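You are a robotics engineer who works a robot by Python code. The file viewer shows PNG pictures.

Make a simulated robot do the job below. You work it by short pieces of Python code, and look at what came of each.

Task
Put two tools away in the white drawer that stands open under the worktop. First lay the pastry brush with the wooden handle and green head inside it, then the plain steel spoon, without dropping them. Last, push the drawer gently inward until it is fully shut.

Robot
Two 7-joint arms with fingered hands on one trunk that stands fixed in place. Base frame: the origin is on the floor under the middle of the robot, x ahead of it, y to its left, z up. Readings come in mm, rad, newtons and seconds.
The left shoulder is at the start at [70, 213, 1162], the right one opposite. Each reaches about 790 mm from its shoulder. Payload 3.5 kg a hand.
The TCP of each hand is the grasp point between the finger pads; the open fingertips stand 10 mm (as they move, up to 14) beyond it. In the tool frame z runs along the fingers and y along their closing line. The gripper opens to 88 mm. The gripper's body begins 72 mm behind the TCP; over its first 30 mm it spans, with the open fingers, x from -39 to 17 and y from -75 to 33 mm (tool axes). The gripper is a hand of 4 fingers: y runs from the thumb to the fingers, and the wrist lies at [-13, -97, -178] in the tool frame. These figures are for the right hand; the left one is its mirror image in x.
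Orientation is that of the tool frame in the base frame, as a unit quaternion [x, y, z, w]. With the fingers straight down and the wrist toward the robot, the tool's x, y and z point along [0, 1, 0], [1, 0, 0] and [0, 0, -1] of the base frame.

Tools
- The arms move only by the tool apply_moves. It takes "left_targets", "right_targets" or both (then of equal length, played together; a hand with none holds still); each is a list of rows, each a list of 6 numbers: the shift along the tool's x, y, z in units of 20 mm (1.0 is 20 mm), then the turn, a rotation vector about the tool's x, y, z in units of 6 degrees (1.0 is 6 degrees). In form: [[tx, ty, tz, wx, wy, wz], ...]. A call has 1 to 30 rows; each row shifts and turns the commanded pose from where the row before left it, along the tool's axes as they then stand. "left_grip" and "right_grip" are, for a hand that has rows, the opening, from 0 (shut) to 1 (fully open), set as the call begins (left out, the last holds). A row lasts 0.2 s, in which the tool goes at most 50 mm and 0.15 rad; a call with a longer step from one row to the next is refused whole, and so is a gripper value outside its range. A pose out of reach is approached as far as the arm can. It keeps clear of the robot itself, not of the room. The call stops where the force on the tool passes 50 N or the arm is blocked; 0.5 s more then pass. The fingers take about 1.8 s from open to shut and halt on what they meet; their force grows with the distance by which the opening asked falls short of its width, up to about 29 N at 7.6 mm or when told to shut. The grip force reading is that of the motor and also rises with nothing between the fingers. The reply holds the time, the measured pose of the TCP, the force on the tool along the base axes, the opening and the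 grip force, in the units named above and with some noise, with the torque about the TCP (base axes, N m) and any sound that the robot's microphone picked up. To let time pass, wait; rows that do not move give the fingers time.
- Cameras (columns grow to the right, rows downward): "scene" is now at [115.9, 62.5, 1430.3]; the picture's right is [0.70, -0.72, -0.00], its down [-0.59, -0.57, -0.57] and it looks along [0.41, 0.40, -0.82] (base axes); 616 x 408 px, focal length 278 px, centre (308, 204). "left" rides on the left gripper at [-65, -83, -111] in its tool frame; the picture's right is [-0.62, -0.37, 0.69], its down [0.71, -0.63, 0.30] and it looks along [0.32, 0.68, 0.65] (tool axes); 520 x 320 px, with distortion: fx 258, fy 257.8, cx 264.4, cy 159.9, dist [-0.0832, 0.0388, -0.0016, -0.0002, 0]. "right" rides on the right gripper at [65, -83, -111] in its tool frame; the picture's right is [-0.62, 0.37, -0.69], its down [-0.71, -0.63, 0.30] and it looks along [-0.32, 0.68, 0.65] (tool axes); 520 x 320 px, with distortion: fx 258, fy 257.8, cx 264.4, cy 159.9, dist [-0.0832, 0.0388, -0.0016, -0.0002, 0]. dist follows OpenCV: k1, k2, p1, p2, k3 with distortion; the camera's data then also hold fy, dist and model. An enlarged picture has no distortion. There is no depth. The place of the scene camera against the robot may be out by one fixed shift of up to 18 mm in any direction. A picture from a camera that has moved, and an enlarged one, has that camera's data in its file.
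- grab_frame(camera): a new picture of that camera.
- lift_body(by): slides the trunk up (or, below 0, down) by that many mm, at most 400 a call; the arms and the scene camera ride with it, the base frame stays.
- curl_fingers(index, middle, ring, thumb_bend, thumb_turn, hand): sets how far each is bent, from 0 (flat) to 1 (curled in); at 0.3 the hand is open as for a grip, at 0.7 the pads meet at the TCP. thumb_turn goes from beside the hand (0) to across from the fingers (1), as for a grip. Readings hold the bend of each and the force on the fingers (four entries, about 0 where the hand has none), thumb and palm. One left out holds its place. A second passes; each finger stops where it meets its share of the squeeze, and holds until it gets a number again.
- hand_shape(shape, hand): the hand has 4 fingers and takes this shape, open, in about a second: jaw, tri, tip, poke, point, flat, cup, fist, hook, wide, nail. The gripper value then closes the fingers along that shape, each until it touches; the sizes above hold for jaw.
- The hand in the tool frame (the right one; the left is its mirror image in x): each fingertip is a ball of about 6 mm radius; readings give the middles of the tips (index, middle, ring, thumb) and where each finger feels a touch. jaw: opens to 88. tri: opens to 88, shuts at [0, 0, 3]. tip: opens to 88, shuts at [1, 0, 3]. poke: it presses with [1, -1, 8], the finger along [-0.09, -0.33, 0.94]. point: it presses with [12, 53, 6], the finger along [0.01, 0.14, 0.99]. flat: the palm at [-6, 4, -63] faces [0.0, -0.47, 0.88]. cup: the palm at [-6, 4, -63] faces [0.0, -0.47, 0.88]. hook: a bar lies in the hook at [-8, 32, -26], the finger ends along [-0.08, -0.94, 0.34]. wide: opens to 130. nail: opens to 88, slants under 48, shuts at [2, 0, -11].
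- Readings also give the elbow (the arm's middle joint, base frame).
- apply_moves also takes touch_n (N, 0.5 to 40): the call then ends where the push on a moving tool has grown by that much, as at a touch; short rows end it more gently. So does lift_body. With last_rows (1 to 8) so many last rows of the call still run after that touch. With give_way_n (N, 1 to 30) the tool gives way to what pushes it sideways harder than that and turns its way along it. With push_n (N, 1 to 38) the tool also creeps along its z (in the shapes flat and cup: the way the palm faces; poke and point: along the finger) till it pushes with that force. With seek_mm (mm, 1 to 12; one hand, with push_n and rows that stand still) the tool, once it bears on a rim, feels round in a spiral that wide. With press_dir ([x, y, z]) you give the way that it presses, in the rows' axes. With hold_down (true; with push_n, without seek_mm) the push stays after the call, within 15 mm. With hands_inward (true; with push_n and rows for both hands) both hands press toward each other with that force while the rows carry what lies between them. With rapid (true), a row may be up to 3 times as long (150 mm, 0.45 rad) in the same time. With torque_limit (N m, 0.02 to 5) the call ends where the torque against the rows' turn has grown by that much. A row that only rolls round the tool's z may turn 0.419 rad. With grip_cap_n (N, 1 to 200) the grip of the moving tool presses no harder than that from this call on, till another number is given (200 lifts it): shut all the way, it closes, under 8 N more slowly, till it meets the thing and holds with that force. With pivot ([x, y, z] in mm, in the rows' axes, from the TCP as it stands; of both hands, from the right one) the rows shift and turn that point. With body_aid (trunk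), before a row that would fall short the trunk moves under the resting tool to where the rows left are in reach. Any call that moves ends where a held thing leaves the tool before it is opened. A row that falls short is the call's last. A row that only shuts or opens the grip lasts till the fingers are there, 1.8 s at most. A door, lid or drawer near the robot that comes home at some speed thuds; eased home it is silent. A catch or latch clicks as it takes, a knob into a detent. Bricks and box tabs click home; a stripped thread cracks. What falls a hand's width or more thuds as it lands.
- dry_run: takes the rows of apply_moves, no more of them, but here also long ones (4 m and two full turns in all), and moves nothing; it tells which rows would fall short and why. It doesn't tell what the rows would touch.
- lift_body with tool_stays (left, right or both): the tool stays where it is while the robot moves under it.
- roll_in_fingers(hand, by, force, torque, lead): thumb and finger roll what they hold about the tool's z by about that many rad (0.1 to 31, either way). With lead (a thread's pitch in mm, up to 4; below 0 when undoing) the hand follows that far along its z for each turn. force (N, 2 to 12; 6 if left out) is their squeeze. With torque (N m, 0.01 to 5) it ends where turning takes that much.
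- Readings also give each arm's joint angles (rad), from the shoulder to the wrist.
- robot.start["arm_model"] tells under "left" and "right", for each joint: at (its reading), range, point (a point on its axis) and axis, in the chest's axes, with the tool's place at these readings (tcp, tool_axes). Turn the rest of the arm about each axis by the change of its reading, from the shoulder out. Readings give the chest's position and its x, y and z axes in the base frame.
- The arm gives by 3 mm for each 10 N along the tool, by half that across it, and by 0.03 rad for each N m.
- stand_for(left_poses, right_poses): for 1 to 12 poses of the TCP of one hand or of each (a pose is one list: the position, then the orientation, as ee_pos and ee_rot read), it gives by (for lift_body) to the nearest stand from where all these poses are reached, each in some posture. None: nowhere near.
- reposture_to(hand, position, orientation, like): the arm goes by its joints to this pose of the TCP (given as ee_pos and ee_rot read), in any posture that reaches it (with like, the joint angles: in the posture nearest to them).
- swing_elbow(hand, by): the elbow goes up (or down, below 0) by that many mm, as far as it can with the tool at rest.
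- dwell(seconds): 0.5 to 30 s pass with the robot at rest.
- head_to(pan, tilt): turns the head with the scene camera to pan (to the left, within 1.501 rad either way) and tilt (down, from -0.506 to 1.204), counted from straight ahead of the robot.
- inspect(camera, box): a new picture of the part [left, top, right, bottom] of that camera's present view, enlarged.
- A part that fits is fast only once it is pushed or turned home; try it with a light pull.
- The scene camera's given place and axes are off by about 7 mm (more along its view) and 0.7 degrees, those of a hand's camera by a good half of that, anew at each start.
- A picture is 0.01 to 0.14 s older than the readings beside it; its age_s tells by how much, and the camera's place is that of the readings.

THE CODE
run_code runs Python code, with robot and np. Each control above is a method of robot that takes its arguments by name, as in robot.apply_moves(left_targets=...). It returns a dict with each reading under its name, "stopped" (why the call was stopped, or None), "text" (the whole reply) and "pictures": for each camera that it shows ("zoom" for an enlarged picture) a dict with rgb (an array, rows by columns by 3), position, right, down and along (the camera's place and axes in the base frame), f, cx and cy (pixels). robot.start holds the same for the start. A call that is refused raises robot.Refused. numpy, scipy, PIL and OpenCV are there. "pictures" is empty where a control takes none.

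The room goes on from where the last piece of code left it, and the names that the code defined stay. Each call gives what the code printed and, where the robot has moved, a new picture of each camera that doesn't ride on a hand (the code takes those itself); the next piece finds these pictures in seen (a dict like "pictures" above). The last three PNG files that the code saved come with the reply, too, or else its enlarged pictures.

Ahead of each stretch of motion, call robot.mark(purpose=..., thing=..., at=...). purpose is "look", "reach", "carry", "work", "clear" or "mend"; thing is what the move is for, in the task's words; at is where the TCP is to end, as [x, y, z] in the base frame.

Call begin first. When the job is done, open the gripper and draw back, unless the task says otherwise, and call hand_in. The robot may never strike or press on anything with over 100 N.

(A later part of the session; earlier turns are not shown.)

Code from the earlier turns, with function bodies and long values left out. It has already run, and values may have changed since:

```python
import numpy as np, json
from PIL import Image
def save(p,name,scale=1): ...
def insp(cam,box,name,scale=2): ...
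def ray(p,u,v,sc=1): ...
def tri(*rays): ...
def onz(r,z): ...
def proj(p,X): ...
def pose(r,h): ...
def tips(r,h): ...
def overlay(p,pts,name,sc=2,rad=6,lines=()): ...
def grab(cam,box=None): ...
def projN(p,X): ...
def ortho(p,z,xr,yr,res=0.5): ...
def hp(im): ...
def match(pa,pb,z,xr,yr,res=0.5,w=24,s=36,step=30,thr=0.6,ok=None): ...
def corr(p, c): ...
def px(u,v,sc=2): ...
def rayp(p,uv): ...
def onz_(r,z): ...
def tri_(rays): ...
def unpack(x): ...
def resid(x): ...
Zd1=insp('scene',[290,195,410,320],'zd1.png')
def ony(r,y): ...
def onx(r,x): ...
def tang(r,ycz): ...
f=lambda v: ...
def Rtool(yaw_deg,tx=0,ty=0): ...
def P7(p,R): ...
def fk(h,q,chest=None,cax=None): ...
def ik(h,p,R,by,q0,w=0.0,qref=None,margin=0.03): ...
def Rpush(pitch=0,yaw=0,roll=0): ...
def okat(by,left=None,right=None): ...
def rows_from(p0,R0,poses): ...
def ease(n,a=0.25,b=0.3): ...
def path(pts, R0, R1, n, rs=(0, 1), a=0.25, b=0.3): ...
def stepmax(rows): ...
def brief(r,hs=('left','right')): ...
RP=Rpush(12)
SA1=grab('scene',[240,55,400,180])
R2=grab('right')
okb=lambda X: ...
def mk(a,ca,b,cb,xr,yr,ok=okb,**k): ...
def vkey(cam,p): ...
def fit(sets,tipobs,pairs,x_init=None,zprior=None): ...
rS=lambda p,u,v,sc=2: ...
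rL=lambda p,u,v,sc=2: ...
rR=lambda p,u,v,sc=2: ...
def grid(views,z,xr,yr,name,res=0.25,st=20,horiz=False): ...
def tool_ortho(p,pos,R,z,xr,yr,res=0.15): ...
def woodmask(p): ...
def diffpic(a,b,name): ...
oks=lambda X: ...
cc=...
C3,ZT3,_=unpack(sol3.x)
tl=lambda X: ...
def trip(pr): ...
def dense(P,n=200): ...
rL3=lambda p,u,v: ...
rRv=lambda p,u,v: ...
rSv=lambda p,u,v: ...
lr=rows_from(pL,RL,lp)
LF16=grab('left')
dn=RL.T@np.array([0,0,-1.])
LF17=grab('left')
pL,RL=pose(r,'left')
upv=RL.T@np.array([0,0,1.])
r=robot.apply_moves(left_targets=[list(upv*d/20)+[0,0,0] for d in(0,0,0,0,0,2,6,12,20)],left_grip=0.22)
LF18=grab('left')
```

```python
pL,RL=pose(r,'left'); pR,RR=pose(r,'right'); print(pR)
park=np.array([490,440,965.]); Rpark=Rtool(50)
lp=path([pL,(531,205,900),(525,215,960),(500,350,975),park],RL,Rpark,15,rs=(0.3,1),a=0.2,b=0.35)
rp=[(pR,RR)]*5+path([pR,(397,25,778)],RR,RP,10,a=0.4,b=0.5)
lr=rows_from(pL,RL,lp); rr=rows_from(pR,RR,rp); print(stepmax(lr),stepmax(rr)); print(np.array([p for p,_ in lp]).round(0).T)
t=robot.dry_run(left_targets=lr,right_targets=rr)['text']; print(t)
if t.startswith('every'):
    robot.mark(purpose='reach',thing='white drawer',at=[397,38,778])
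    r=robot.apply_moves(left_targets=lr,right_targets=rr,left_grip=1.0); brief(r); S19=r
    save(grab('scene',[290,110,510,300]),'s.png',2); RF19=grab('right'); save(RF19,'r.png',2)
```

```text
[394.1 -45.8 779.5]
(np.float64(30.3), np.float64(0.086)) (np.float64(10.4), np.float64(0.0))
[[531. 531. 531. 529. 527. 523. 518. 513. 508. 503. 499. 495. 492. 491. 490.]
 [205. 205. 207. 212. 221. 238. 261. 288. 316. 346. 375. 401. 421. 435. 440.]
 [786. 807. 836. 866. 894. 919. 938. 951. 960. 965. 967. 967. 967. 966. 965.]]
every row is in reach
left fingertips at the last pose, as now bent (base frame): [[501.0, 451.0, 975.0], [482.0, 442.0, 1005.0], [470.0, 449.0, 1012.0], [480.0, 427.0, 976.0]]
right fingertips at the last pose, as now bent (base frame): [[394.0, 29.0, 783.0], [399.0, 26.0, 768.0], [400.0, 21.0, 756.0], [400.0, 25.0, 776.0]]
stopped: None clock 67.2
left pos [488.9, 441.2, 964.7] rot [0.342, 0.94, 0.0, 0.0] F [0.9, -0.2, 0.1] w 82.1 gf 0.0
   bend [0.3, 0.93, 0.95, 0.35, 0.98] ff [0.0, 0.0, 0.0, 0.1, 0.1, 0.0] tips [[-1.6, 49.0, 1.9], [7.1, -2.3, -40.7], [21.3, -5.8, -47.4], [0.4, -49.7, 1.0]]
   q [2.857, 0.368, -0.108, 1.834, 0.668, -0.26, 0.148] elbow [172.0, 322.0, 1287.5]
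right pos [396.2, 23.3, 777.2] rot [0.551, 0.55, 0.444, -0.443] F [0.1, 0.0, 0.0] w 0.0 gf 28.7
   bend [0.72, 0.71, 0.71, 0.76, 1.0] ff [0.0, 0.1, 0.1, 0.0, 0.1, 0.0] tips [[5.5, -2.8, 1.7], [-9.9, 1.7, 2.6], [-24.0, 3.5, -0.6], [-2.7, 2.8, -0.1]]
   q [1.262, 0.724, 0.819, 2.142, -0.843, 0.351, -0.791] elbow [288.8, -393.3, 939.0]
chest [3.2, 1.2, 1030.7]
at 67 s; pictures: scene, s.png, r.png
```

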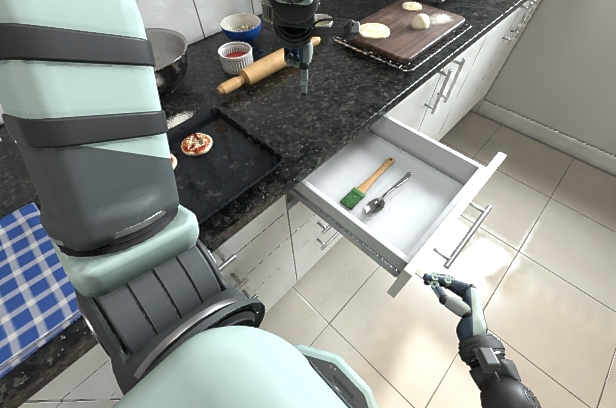

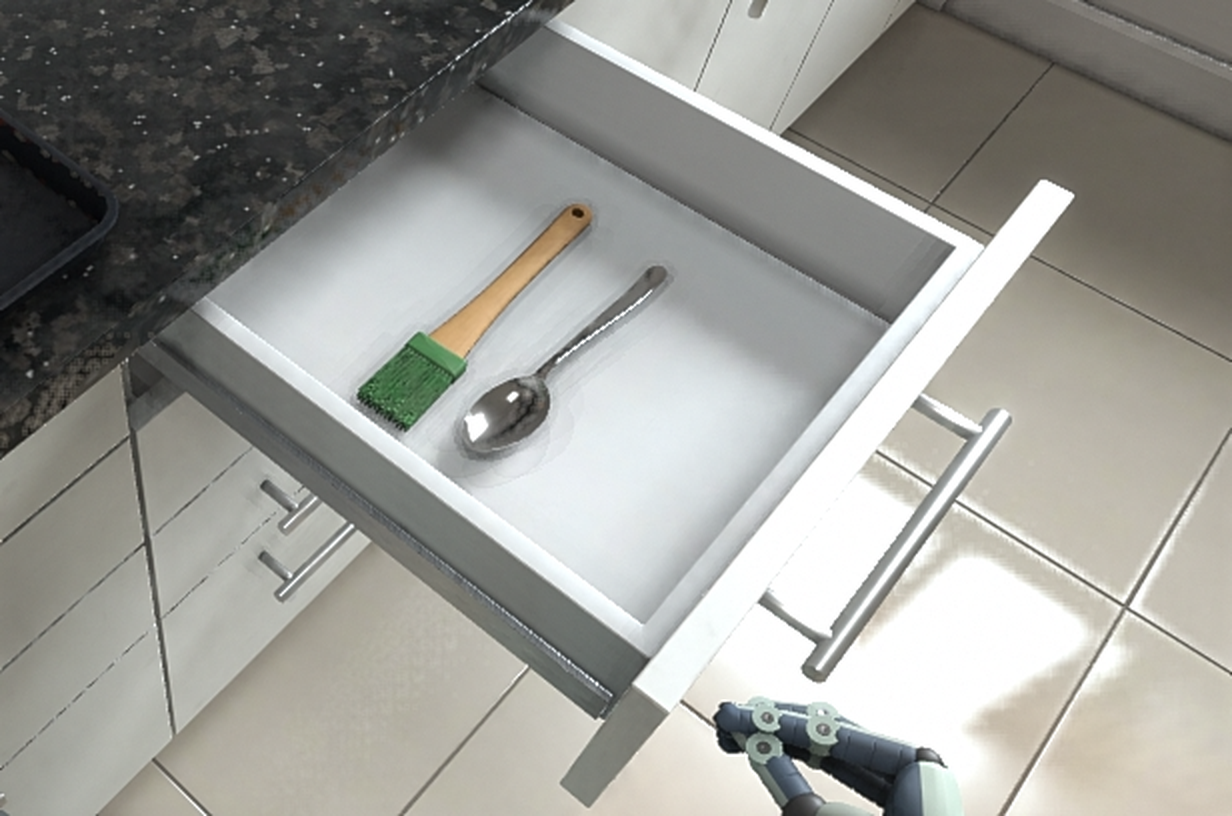

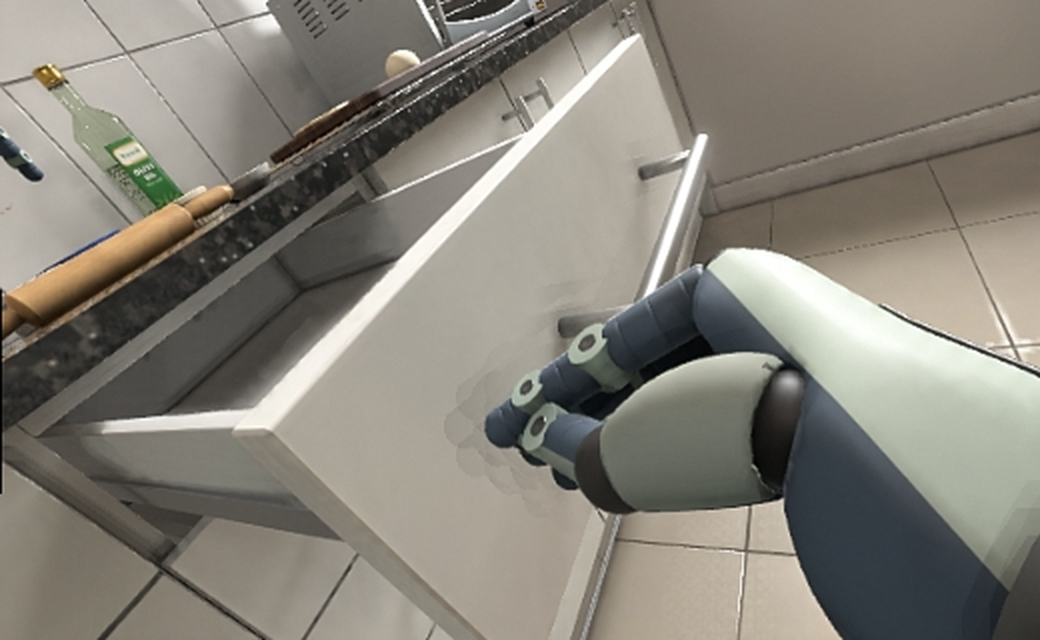

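```python
print(tri(ray(cc('scene',Zd1),229,259,2),ray(cc('right',R2),135,550,2),ray(corr(RF19,C3['right']),165,563,2)))
print('floor foot of fronts',onx(ray(cc('scene',Zd1),229,259,2),356))
pR,RR=pose(r,'right')
n=25
ys=pR[1]+(300-pR[1])*ease(n,0.3,0.25)
rp=[(np.array([pR[0],y,pR[2]]),RR) for y in ys]; rr=rows_from(pR,RR,rp); print(ys.round(0),stepmax(rr))
print(robot.dry_run(right_targets=rr+rows_from(rp[-1][0],RR,[(np.array([pR[0],y,pR[2]]),RR) for y in(330,350,360)]))['text'])
q=np.array(r['right_joint angles'])
for y in(100,200,300,345):
    q,e,pts=ik('right',np.array([396,y,777.]),RR,-130,q); print(y,round(e,1),q.round(2),pts[3].round(0),pts[4].round(0),pts[5].round(0))
```

```text
(array([354.8, 369.6, 694.2]), [0.9, 0.5, 1.1])
floor foot of fronts [356.  372.3 687.6]
[ 25.  30.  37.  46.  57.  70.  83.  97. 111. 124. 138. 152. 165. 179. 193. 207. 220. 234. 248. 261. 274. 284. 293. 298. 300.] (np.float64(13.7), np.float64(0.0))
every row is in reach
right fingertips at the last pose, as now bent (base frame): [[394.0, 365.0, 784.0], [399.0, 363.0, 769.0], [400.0, 357.0, 757.0], [400.0, 362.0, 778.0]]
100 0.0 [ 1.04  0.56  1.13  2.05 -0.69  0.49 -0.86] [ 293. -346.  886.] [ 278. -144.  791.] [299. -76. 803.]
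200 0.0 [ 0.74  0.27  1.51  1.84 -0.46  0.55 -1.03] [ 267. -264.  814.] [277. -43. 784.] [299.  24. 803.]
300 0.0 [ 0.72 -0.07  1.54  1.5  -0.44  0.55 -1.04] [ 264. -164.  811.] [277.  57. 783.] [299. 124. 803.]
345 0.0 [ 0.75 -0.23  1.51  1.3  -0.44  0.53 -0.97] [ 261. -118.  823.] [278. 102. 786.] [299. 169. 803.]
at 67 s; pictures: scene
```

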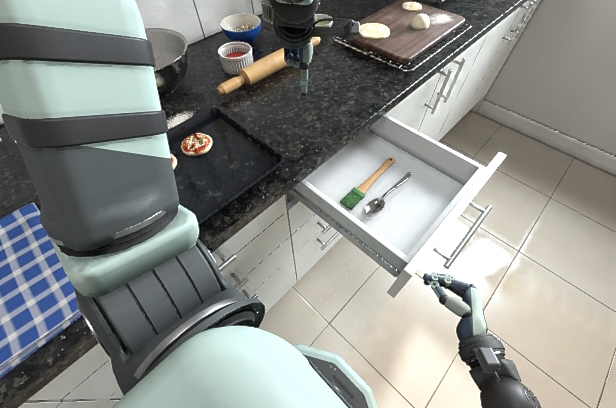

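```python
robot.mark(purpose='work',thing='white drawer',at=[396,350,777])
ys=pR[1]+(320-pR[1])*ease(29,0.35,0.25)
rp=[(np.array([pR[0],y,pR[2]]),RR) for y in ys]; rr=rows_from(pR,RR,rp); print(stepmax(rr))
r=robot.apply_moves(right_targets=rr); brief(r,['right']); S20=r
print([ (k,v) for k,v in r.items() if 'touch' in k or 'sound' in k], r['right_ft_torque'])
RF20=grab('right'); save(RF20,'r.png',2); save(grab('scene',[270,100,450,260]),'s.png',2)
```

```text
(np.float64(13.0), np.float64(0.0))
stopped: None clock 73.4
right pos [397.7, 321.7, 779.0] rot [0.551, 0.55, 0.444, -0.444] F [-0.8, -4.6, -1.1] w 0.0 gf 29.1
   bend [0.73, 0.71, 0.71, 0.76, 1.0] ff [0.0, 0.0, 0.1, 0.0, 0.0, 0.1] tips [[5.3, -3.7, 0.0], [-9.9, 1.7, 2.6], [-24.0, 3.5, -0.6], [-2.0, 3.1, -1.5]]
   q [1.077, -0.187, 1.159, 1.415, -0.539, 0.71, -0.559] elbow [313.0, -133.6, 881.1]
chest [2.4, 2.0, 1028.1]
[] [0.01, 0.01, -0.02]
at 73 s; pictures: scene, r.png, s.png
```

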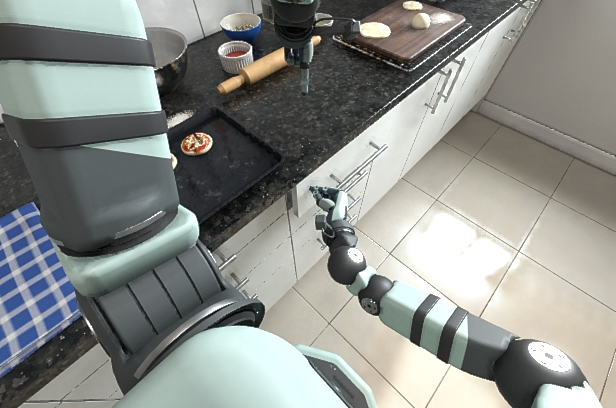

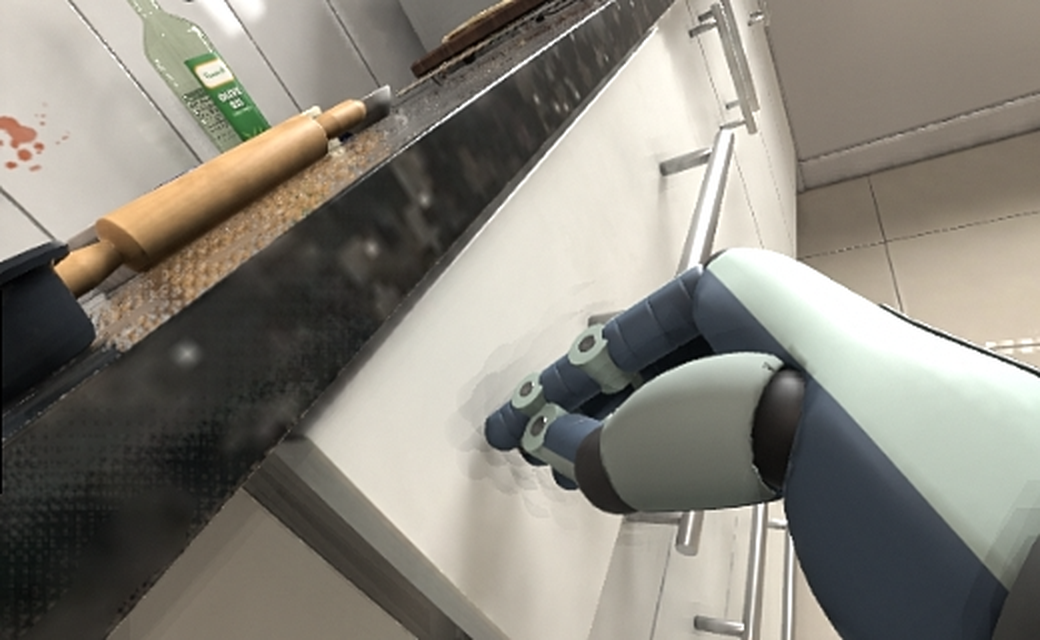

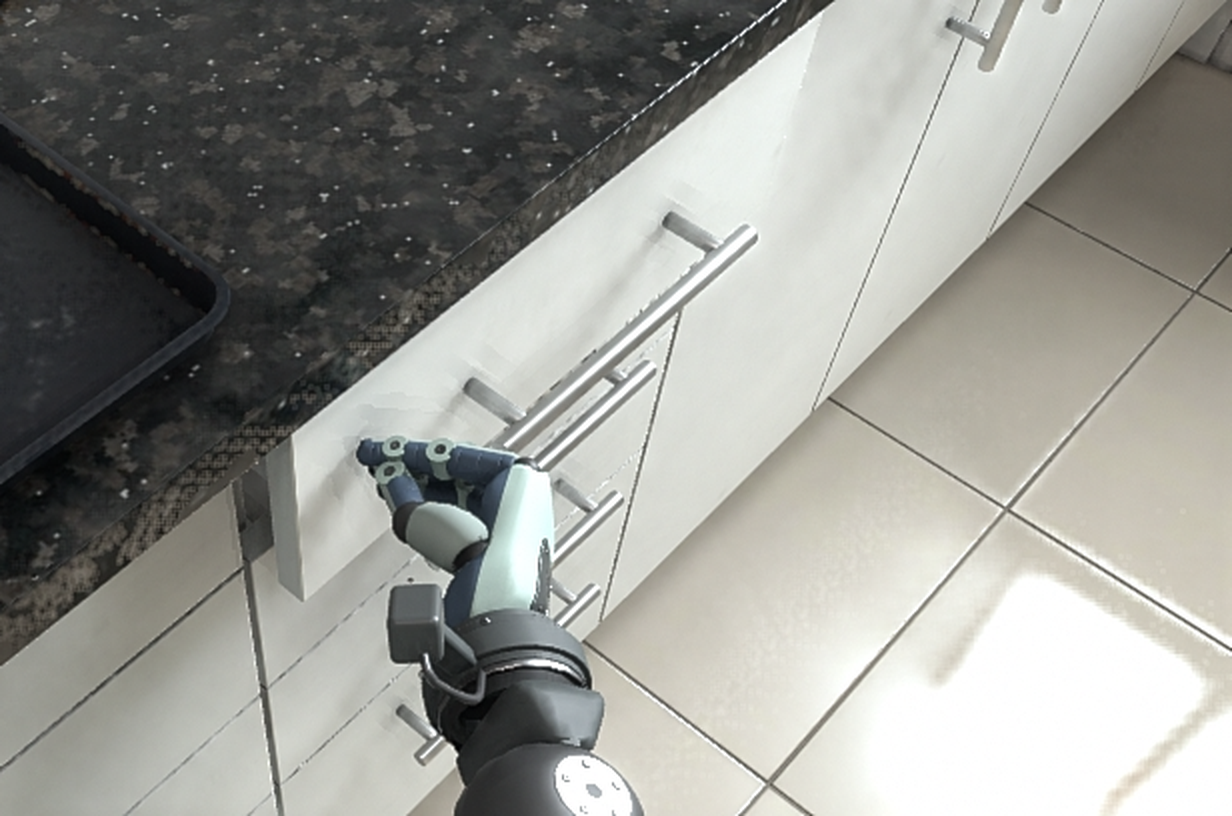

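```python
Zc=grab('scene',[270,100,450,260]); sc=corr(Zc,C3['scene'])
a=onx(ray(sc,303,599,2),357); b=onx(ray(sc,248,560,2),357); print(a,b); gap=b[1]-a[1]; print('gap',gap)
pR,RR=pose(r,'right'); fw=RR.T@np.array([0,1.,0])
steps=[3,4,5,5,4,4,3,2]+[1.5]*16; print(sum(steps))
r=robot.apply_moves(right_targets=[list(fw*d/20)+[0,0,0] for d in steps],touch_n=7); brief(r,['right']); S21=r
print([ (k,v) for k,v in r.items() if 'touch' in k or 'sound' in k], r['right_ft_torque']); print(r['text'][-300:])
RF21=grab('right'); save(RF21,'r.png',2); Zc2=grab('scene',[270,100,450,260]); save(Zc2,'s.png',2)
```

```text
[357.  331.9 695.8] [357.  371.7 688.5]
gap 39.80000000000001
54.0
stopped: stopped in row 16 (right hand): the force on the tool changed by as much as was asked; the commanded pose now lies on the row's line, as far along as the tool got clock 77.1
right pos [398.3, 358.7, 780.2] rot [0.551, 0.55, 0.444, -0.443] F [0.0, -3.6, -0.9] w 0.0 gf 29.1
   bend [0.73, 0.71, 0.71, 0.76, 1.0] ff [0.0, 0.0, 0.0, 0.0, 0.0, 0.0] tips [[5.3, -3.7, 0.0], [-9.9, 1.7, 2.6], [-24.0, 3.5, -0.6], [-2.0, 3.1, -1.5]]
   q [1.028, -0.307, 1.201, 1.234, -0.476, 0.658, -0.539] elbow [300.7, -97.2, 879.8]
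chest [3.7, 0.9, 1029.3]
[] [-0.01, -0.02, 0.04]
, 1029.3]
chest axes: [[1.0, 0.0001, -0.0027], [-0.0001, 1.0, -0.0013], [0.0027, 0.0013, 1.0]]
head pan, tilt: [0.77, 0.965]
heard: click
stopped in row 16 (right hand): the force on the tool changed by as much as was asked; the commanded pose now lies on the row's line, as far along as the tool got
at 77 s; pictures: scene, r.png, s.png
```

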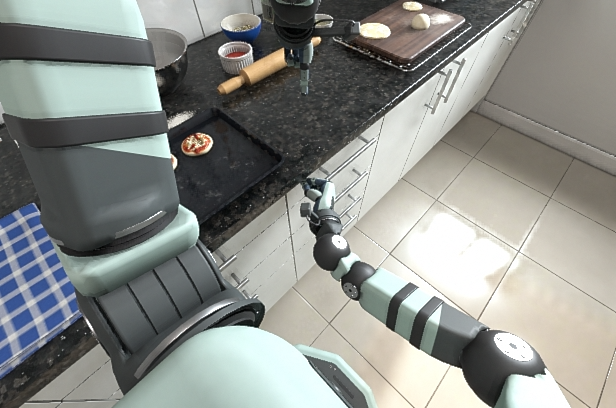

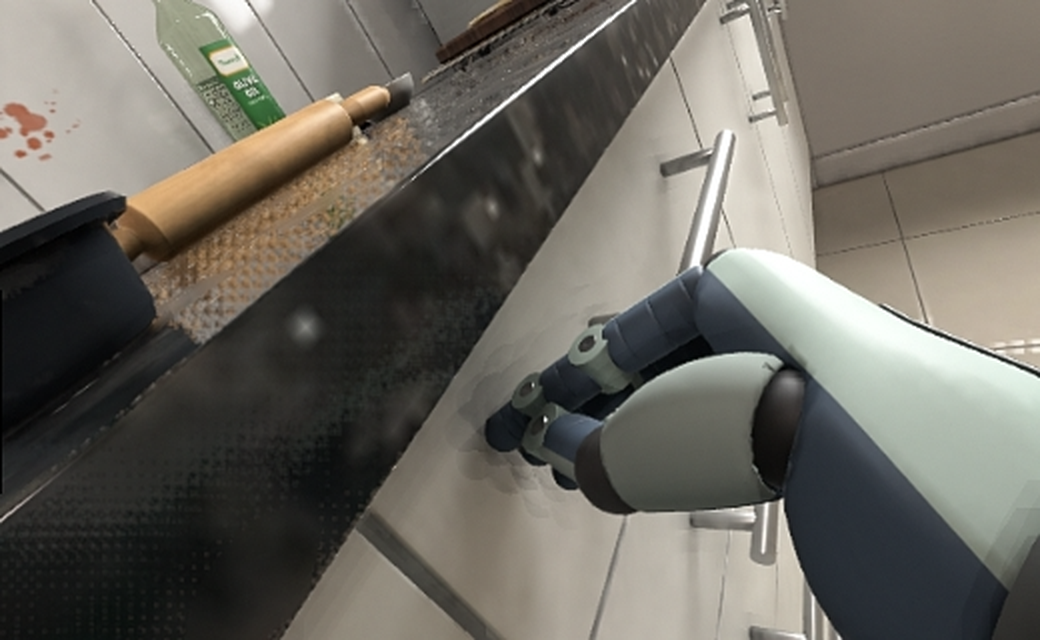

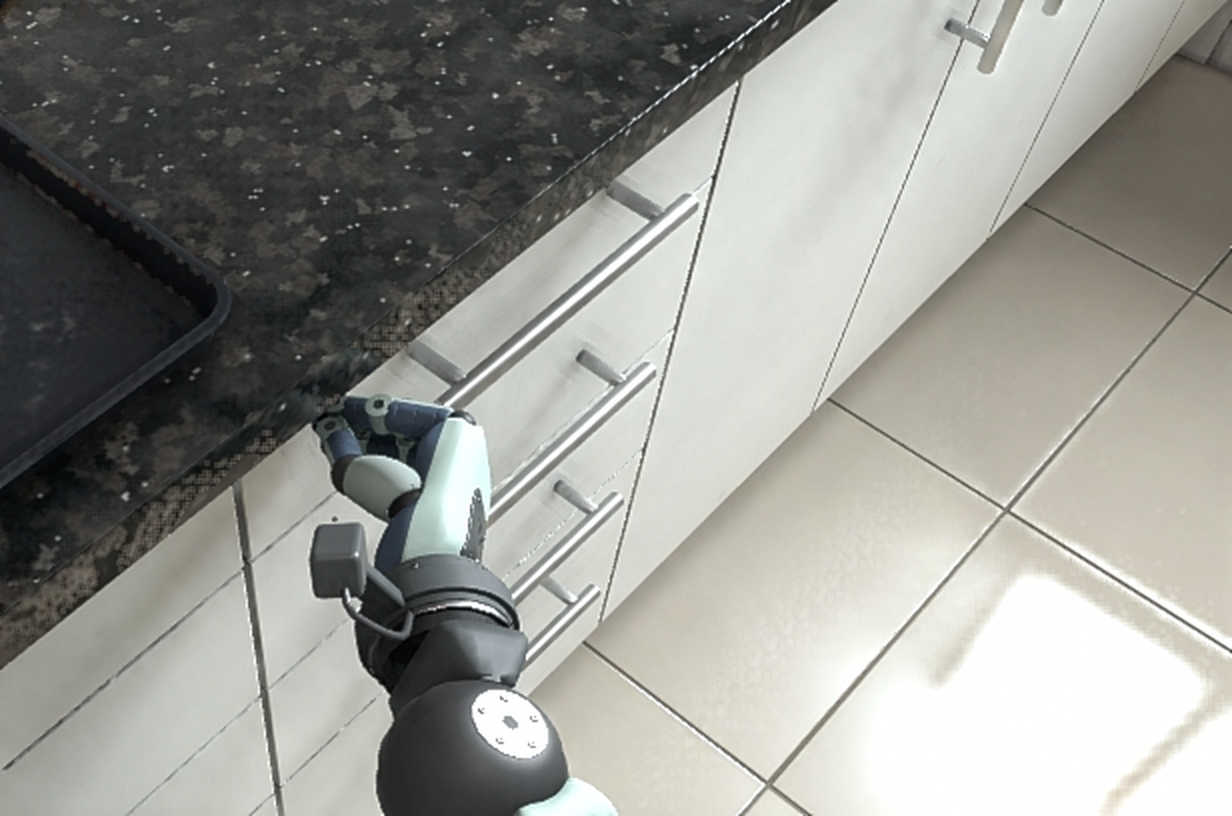

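```python
save(grab('scene',[275,180,320,225]),'s.png',2); save(grab('scene',[345,110,405,190]),'s2.png',2); save(grab('right',[160,220,320,320]),'r.png',2)
```

```text
at 77 s; pictures: s.png, s2.png, r.png
```

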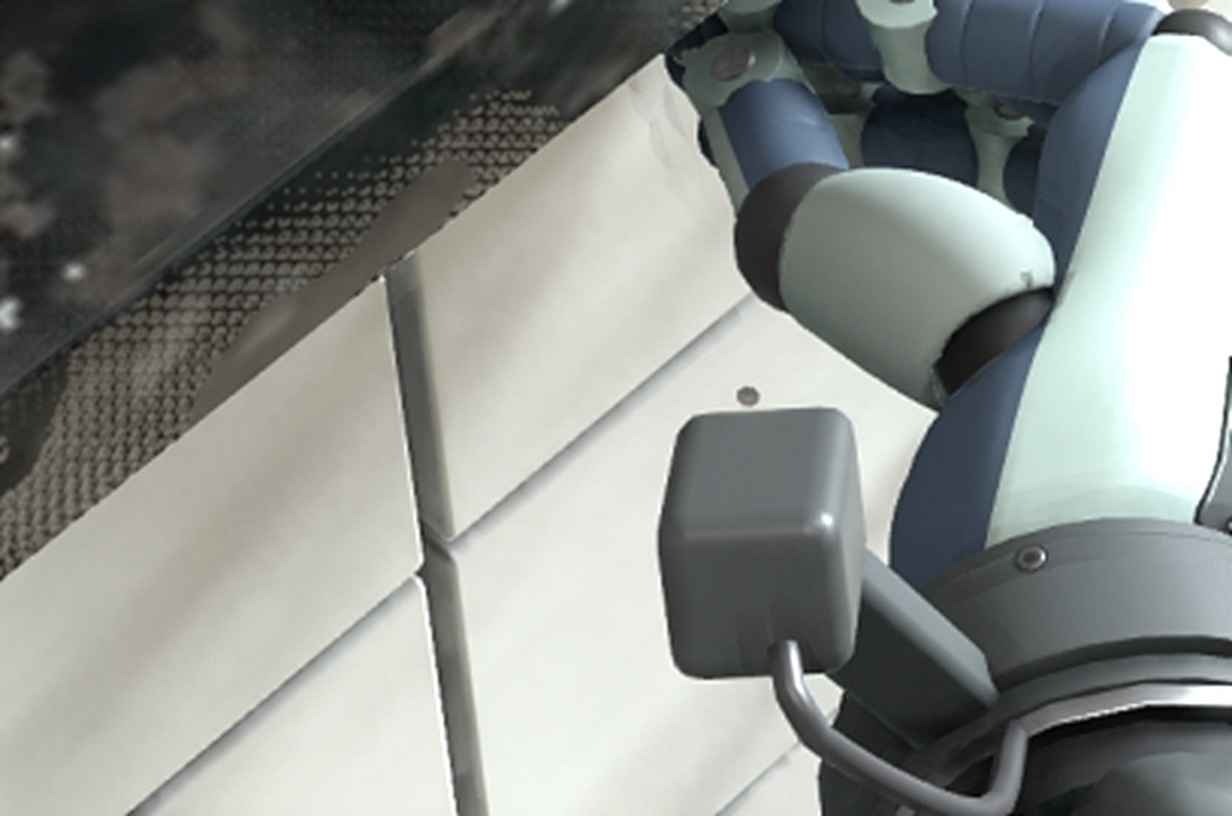

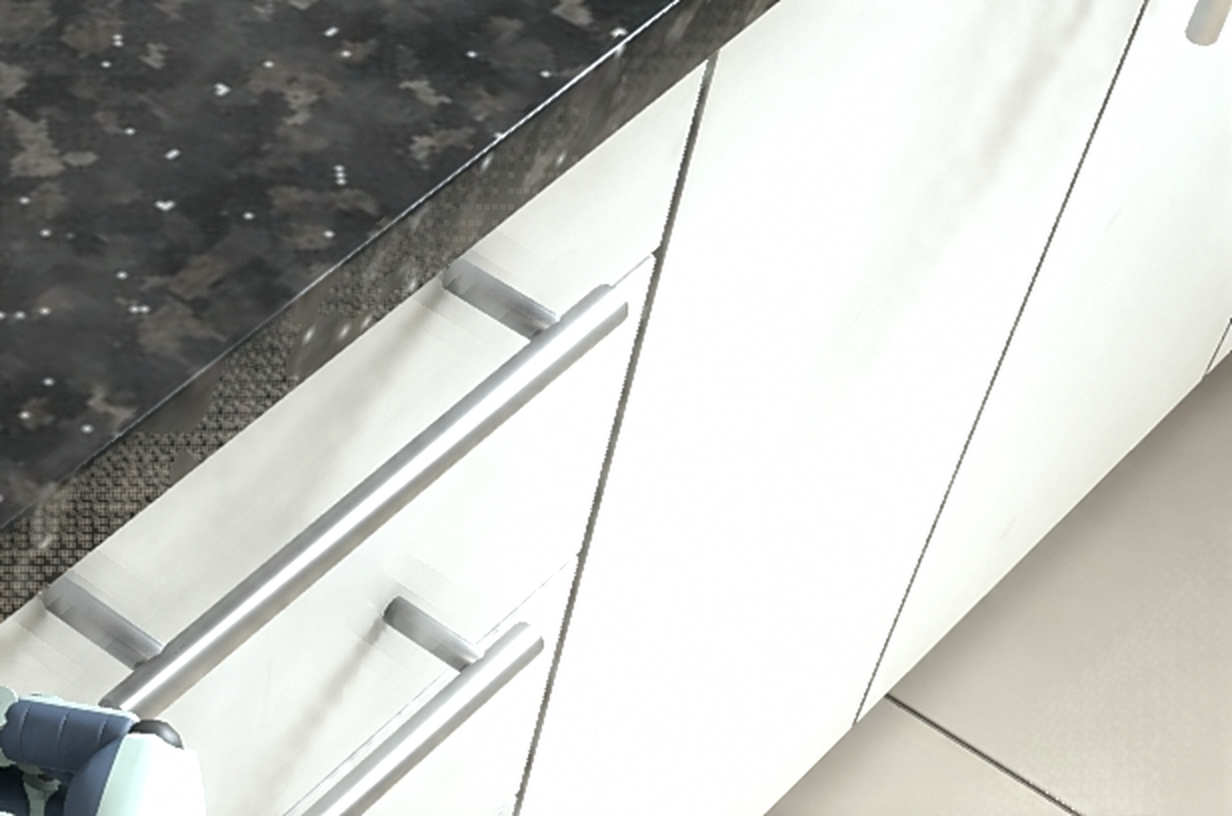

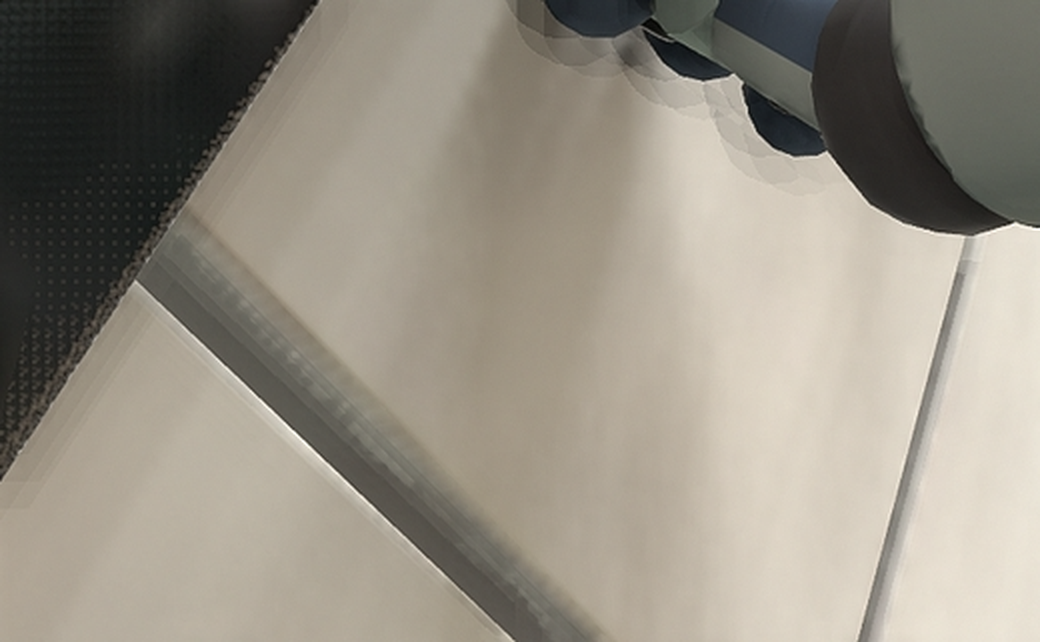

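```python
pR,RR=pose(r,'right')
ys=np.cumsum([8,20,28,30,30,28,22,14,6])
rp=[(pR+np.array([0,-d,0.]),RR) for d in ys]; rr=rows_from(pR,RR,rp)
t=robot.dry_run(right_targets=rr)['text']; print(t)
robot.mark(purpose='clear',thing='white drawer',at=[float(v) for v in rp[-1][0].round(0)])
r=robot.apply_moves(right_targets=rr,right_grip=1.0); brief(r); print(r['text'][-150:])
save(grab('scene',[260,100,440,260]),'s.png',2); save(grab('right'),'r.png',2)
# things on the worktop, against where they stood (same camera place)
now=grab('scene',[240,55,400,180]); Image.fromarray(np.hstack([SA1['rgb'],now['rgb']])).save('c.png')
```

```text
every row is in reach
right fingertips at the last pose, as now bent (base frame): [[394.0, 176.0, 783.0], [400.0, 174.0, 768.0], [401.0, 169.0, 756.0], [401.0, 172.0, 777.0]]
stopped: None clock 79.3
left pos [489.2, 442.6, 964.0] rot [0.341, 0.94, 0.001, 0.0] F [-0.4, -0.1, -0.4] w 82.1 gf 0.0
   bend [0.3, 0.93, 0.95, 0.35, 0.98] ff [0.0, 0.0, 0.0, 0.0, 0.1, 0.0] tips [[-1.6, 49.0, 1.9], [7.1, -2.3, -40.7], [21.3, -5.8, -47.4], [0.4, -49.7, 1.0]]
   q [2.855, 0.368, -0.106, 1.836, 0.668, -0.258, 0.152] elbow [175.3, 318.8, 1286.3]
right pos [398.1, 174.0, 778.0] rot [0.551, 0.55, 0.444, -0.443] F [0.5, 0.1, -0.1] w 81.9 gf 0.1
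   bend [0.3, 0.3, 0.3, 0.35, 0.97] ff [0.0, 0.1, 0.0, 0.0, 0.0, 0.0] tips [[5.0, 49.8, 2.1], [-10.6, 50.2, 4.4], [-23.6, 49.8, 0.1], [-0.2, -51.0, 0.9]]
   q [1.159, 0.255, 1.005, 1.888, -0.791, 0.654, -0.742] elbow [331.6, -263.5, 900.9]
chest [3.3, 0.9, 1030.6]
 247.0]
chest position: [3.3, 0.9, 1030.6]
chest axes: [[1.0, 0.0, -0.0028], [0.0, 1.0, -0.0009], [0.0028, 0.0009, 1.0]]
head pan, tilt: [0.77, 0.965]
at 79 s; pictures: scene, s.png, r.png, c.png
```

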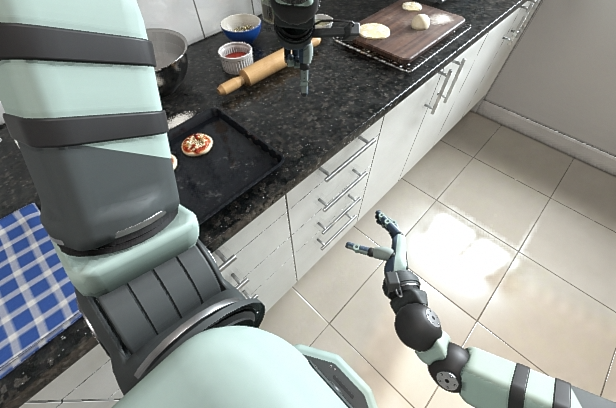

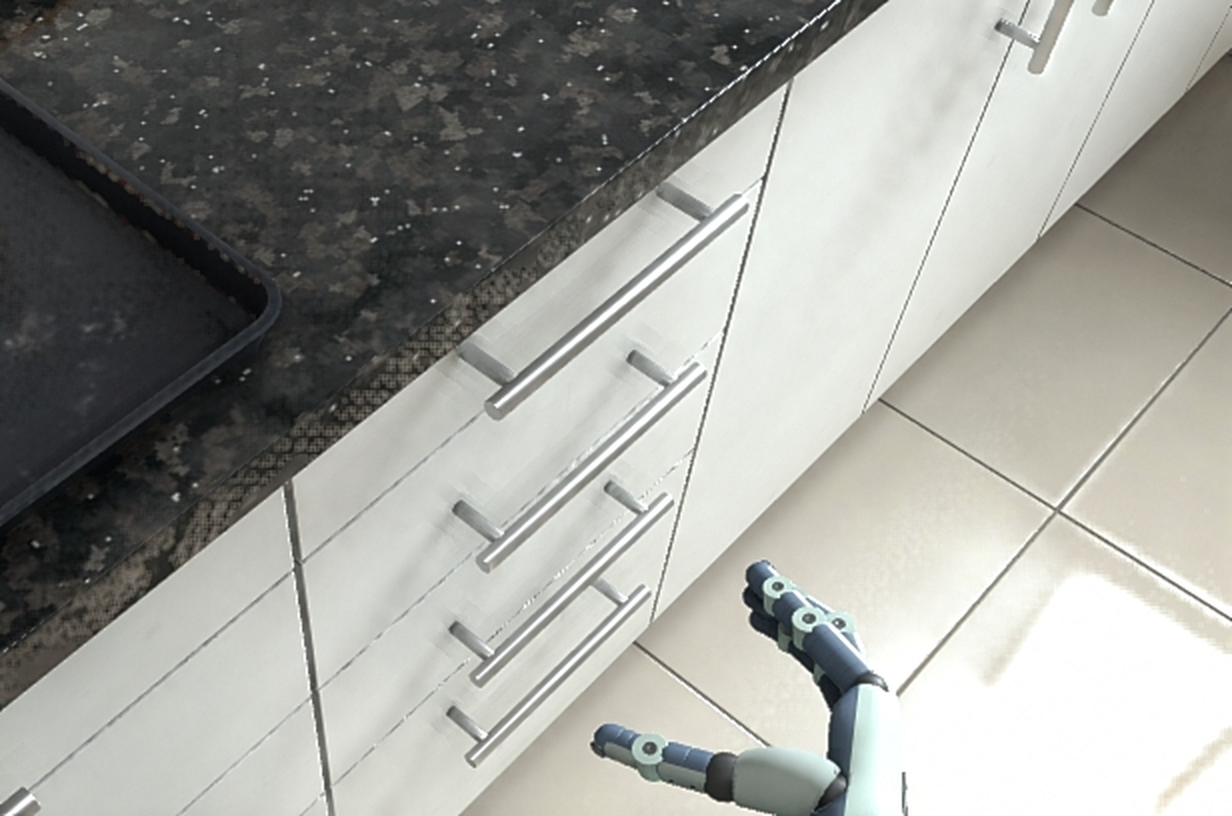

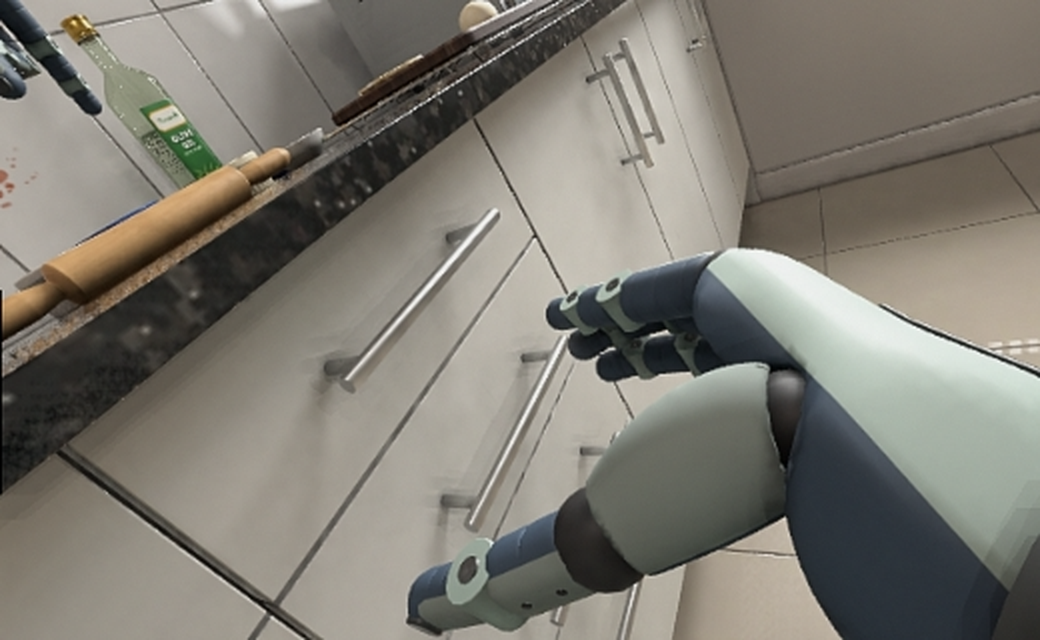

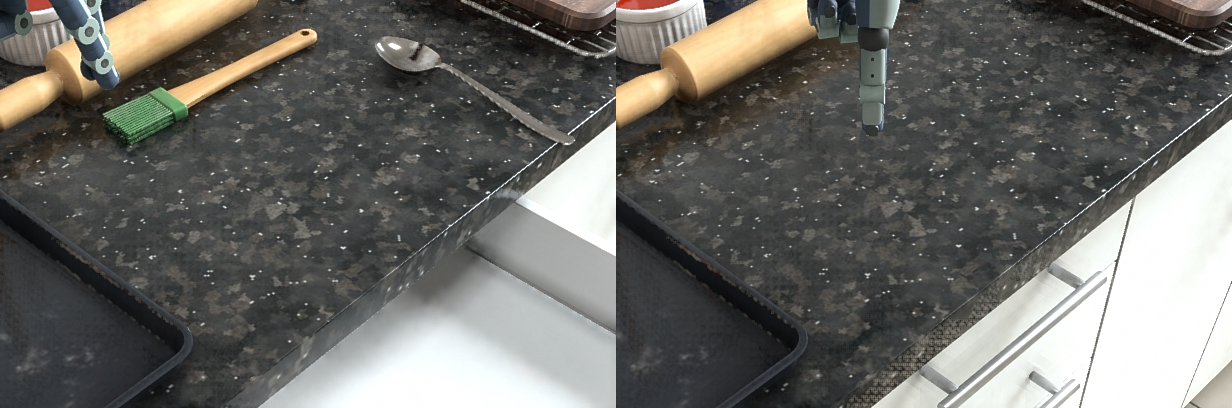

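Request:
hand_in()

```text
Handed in.
```

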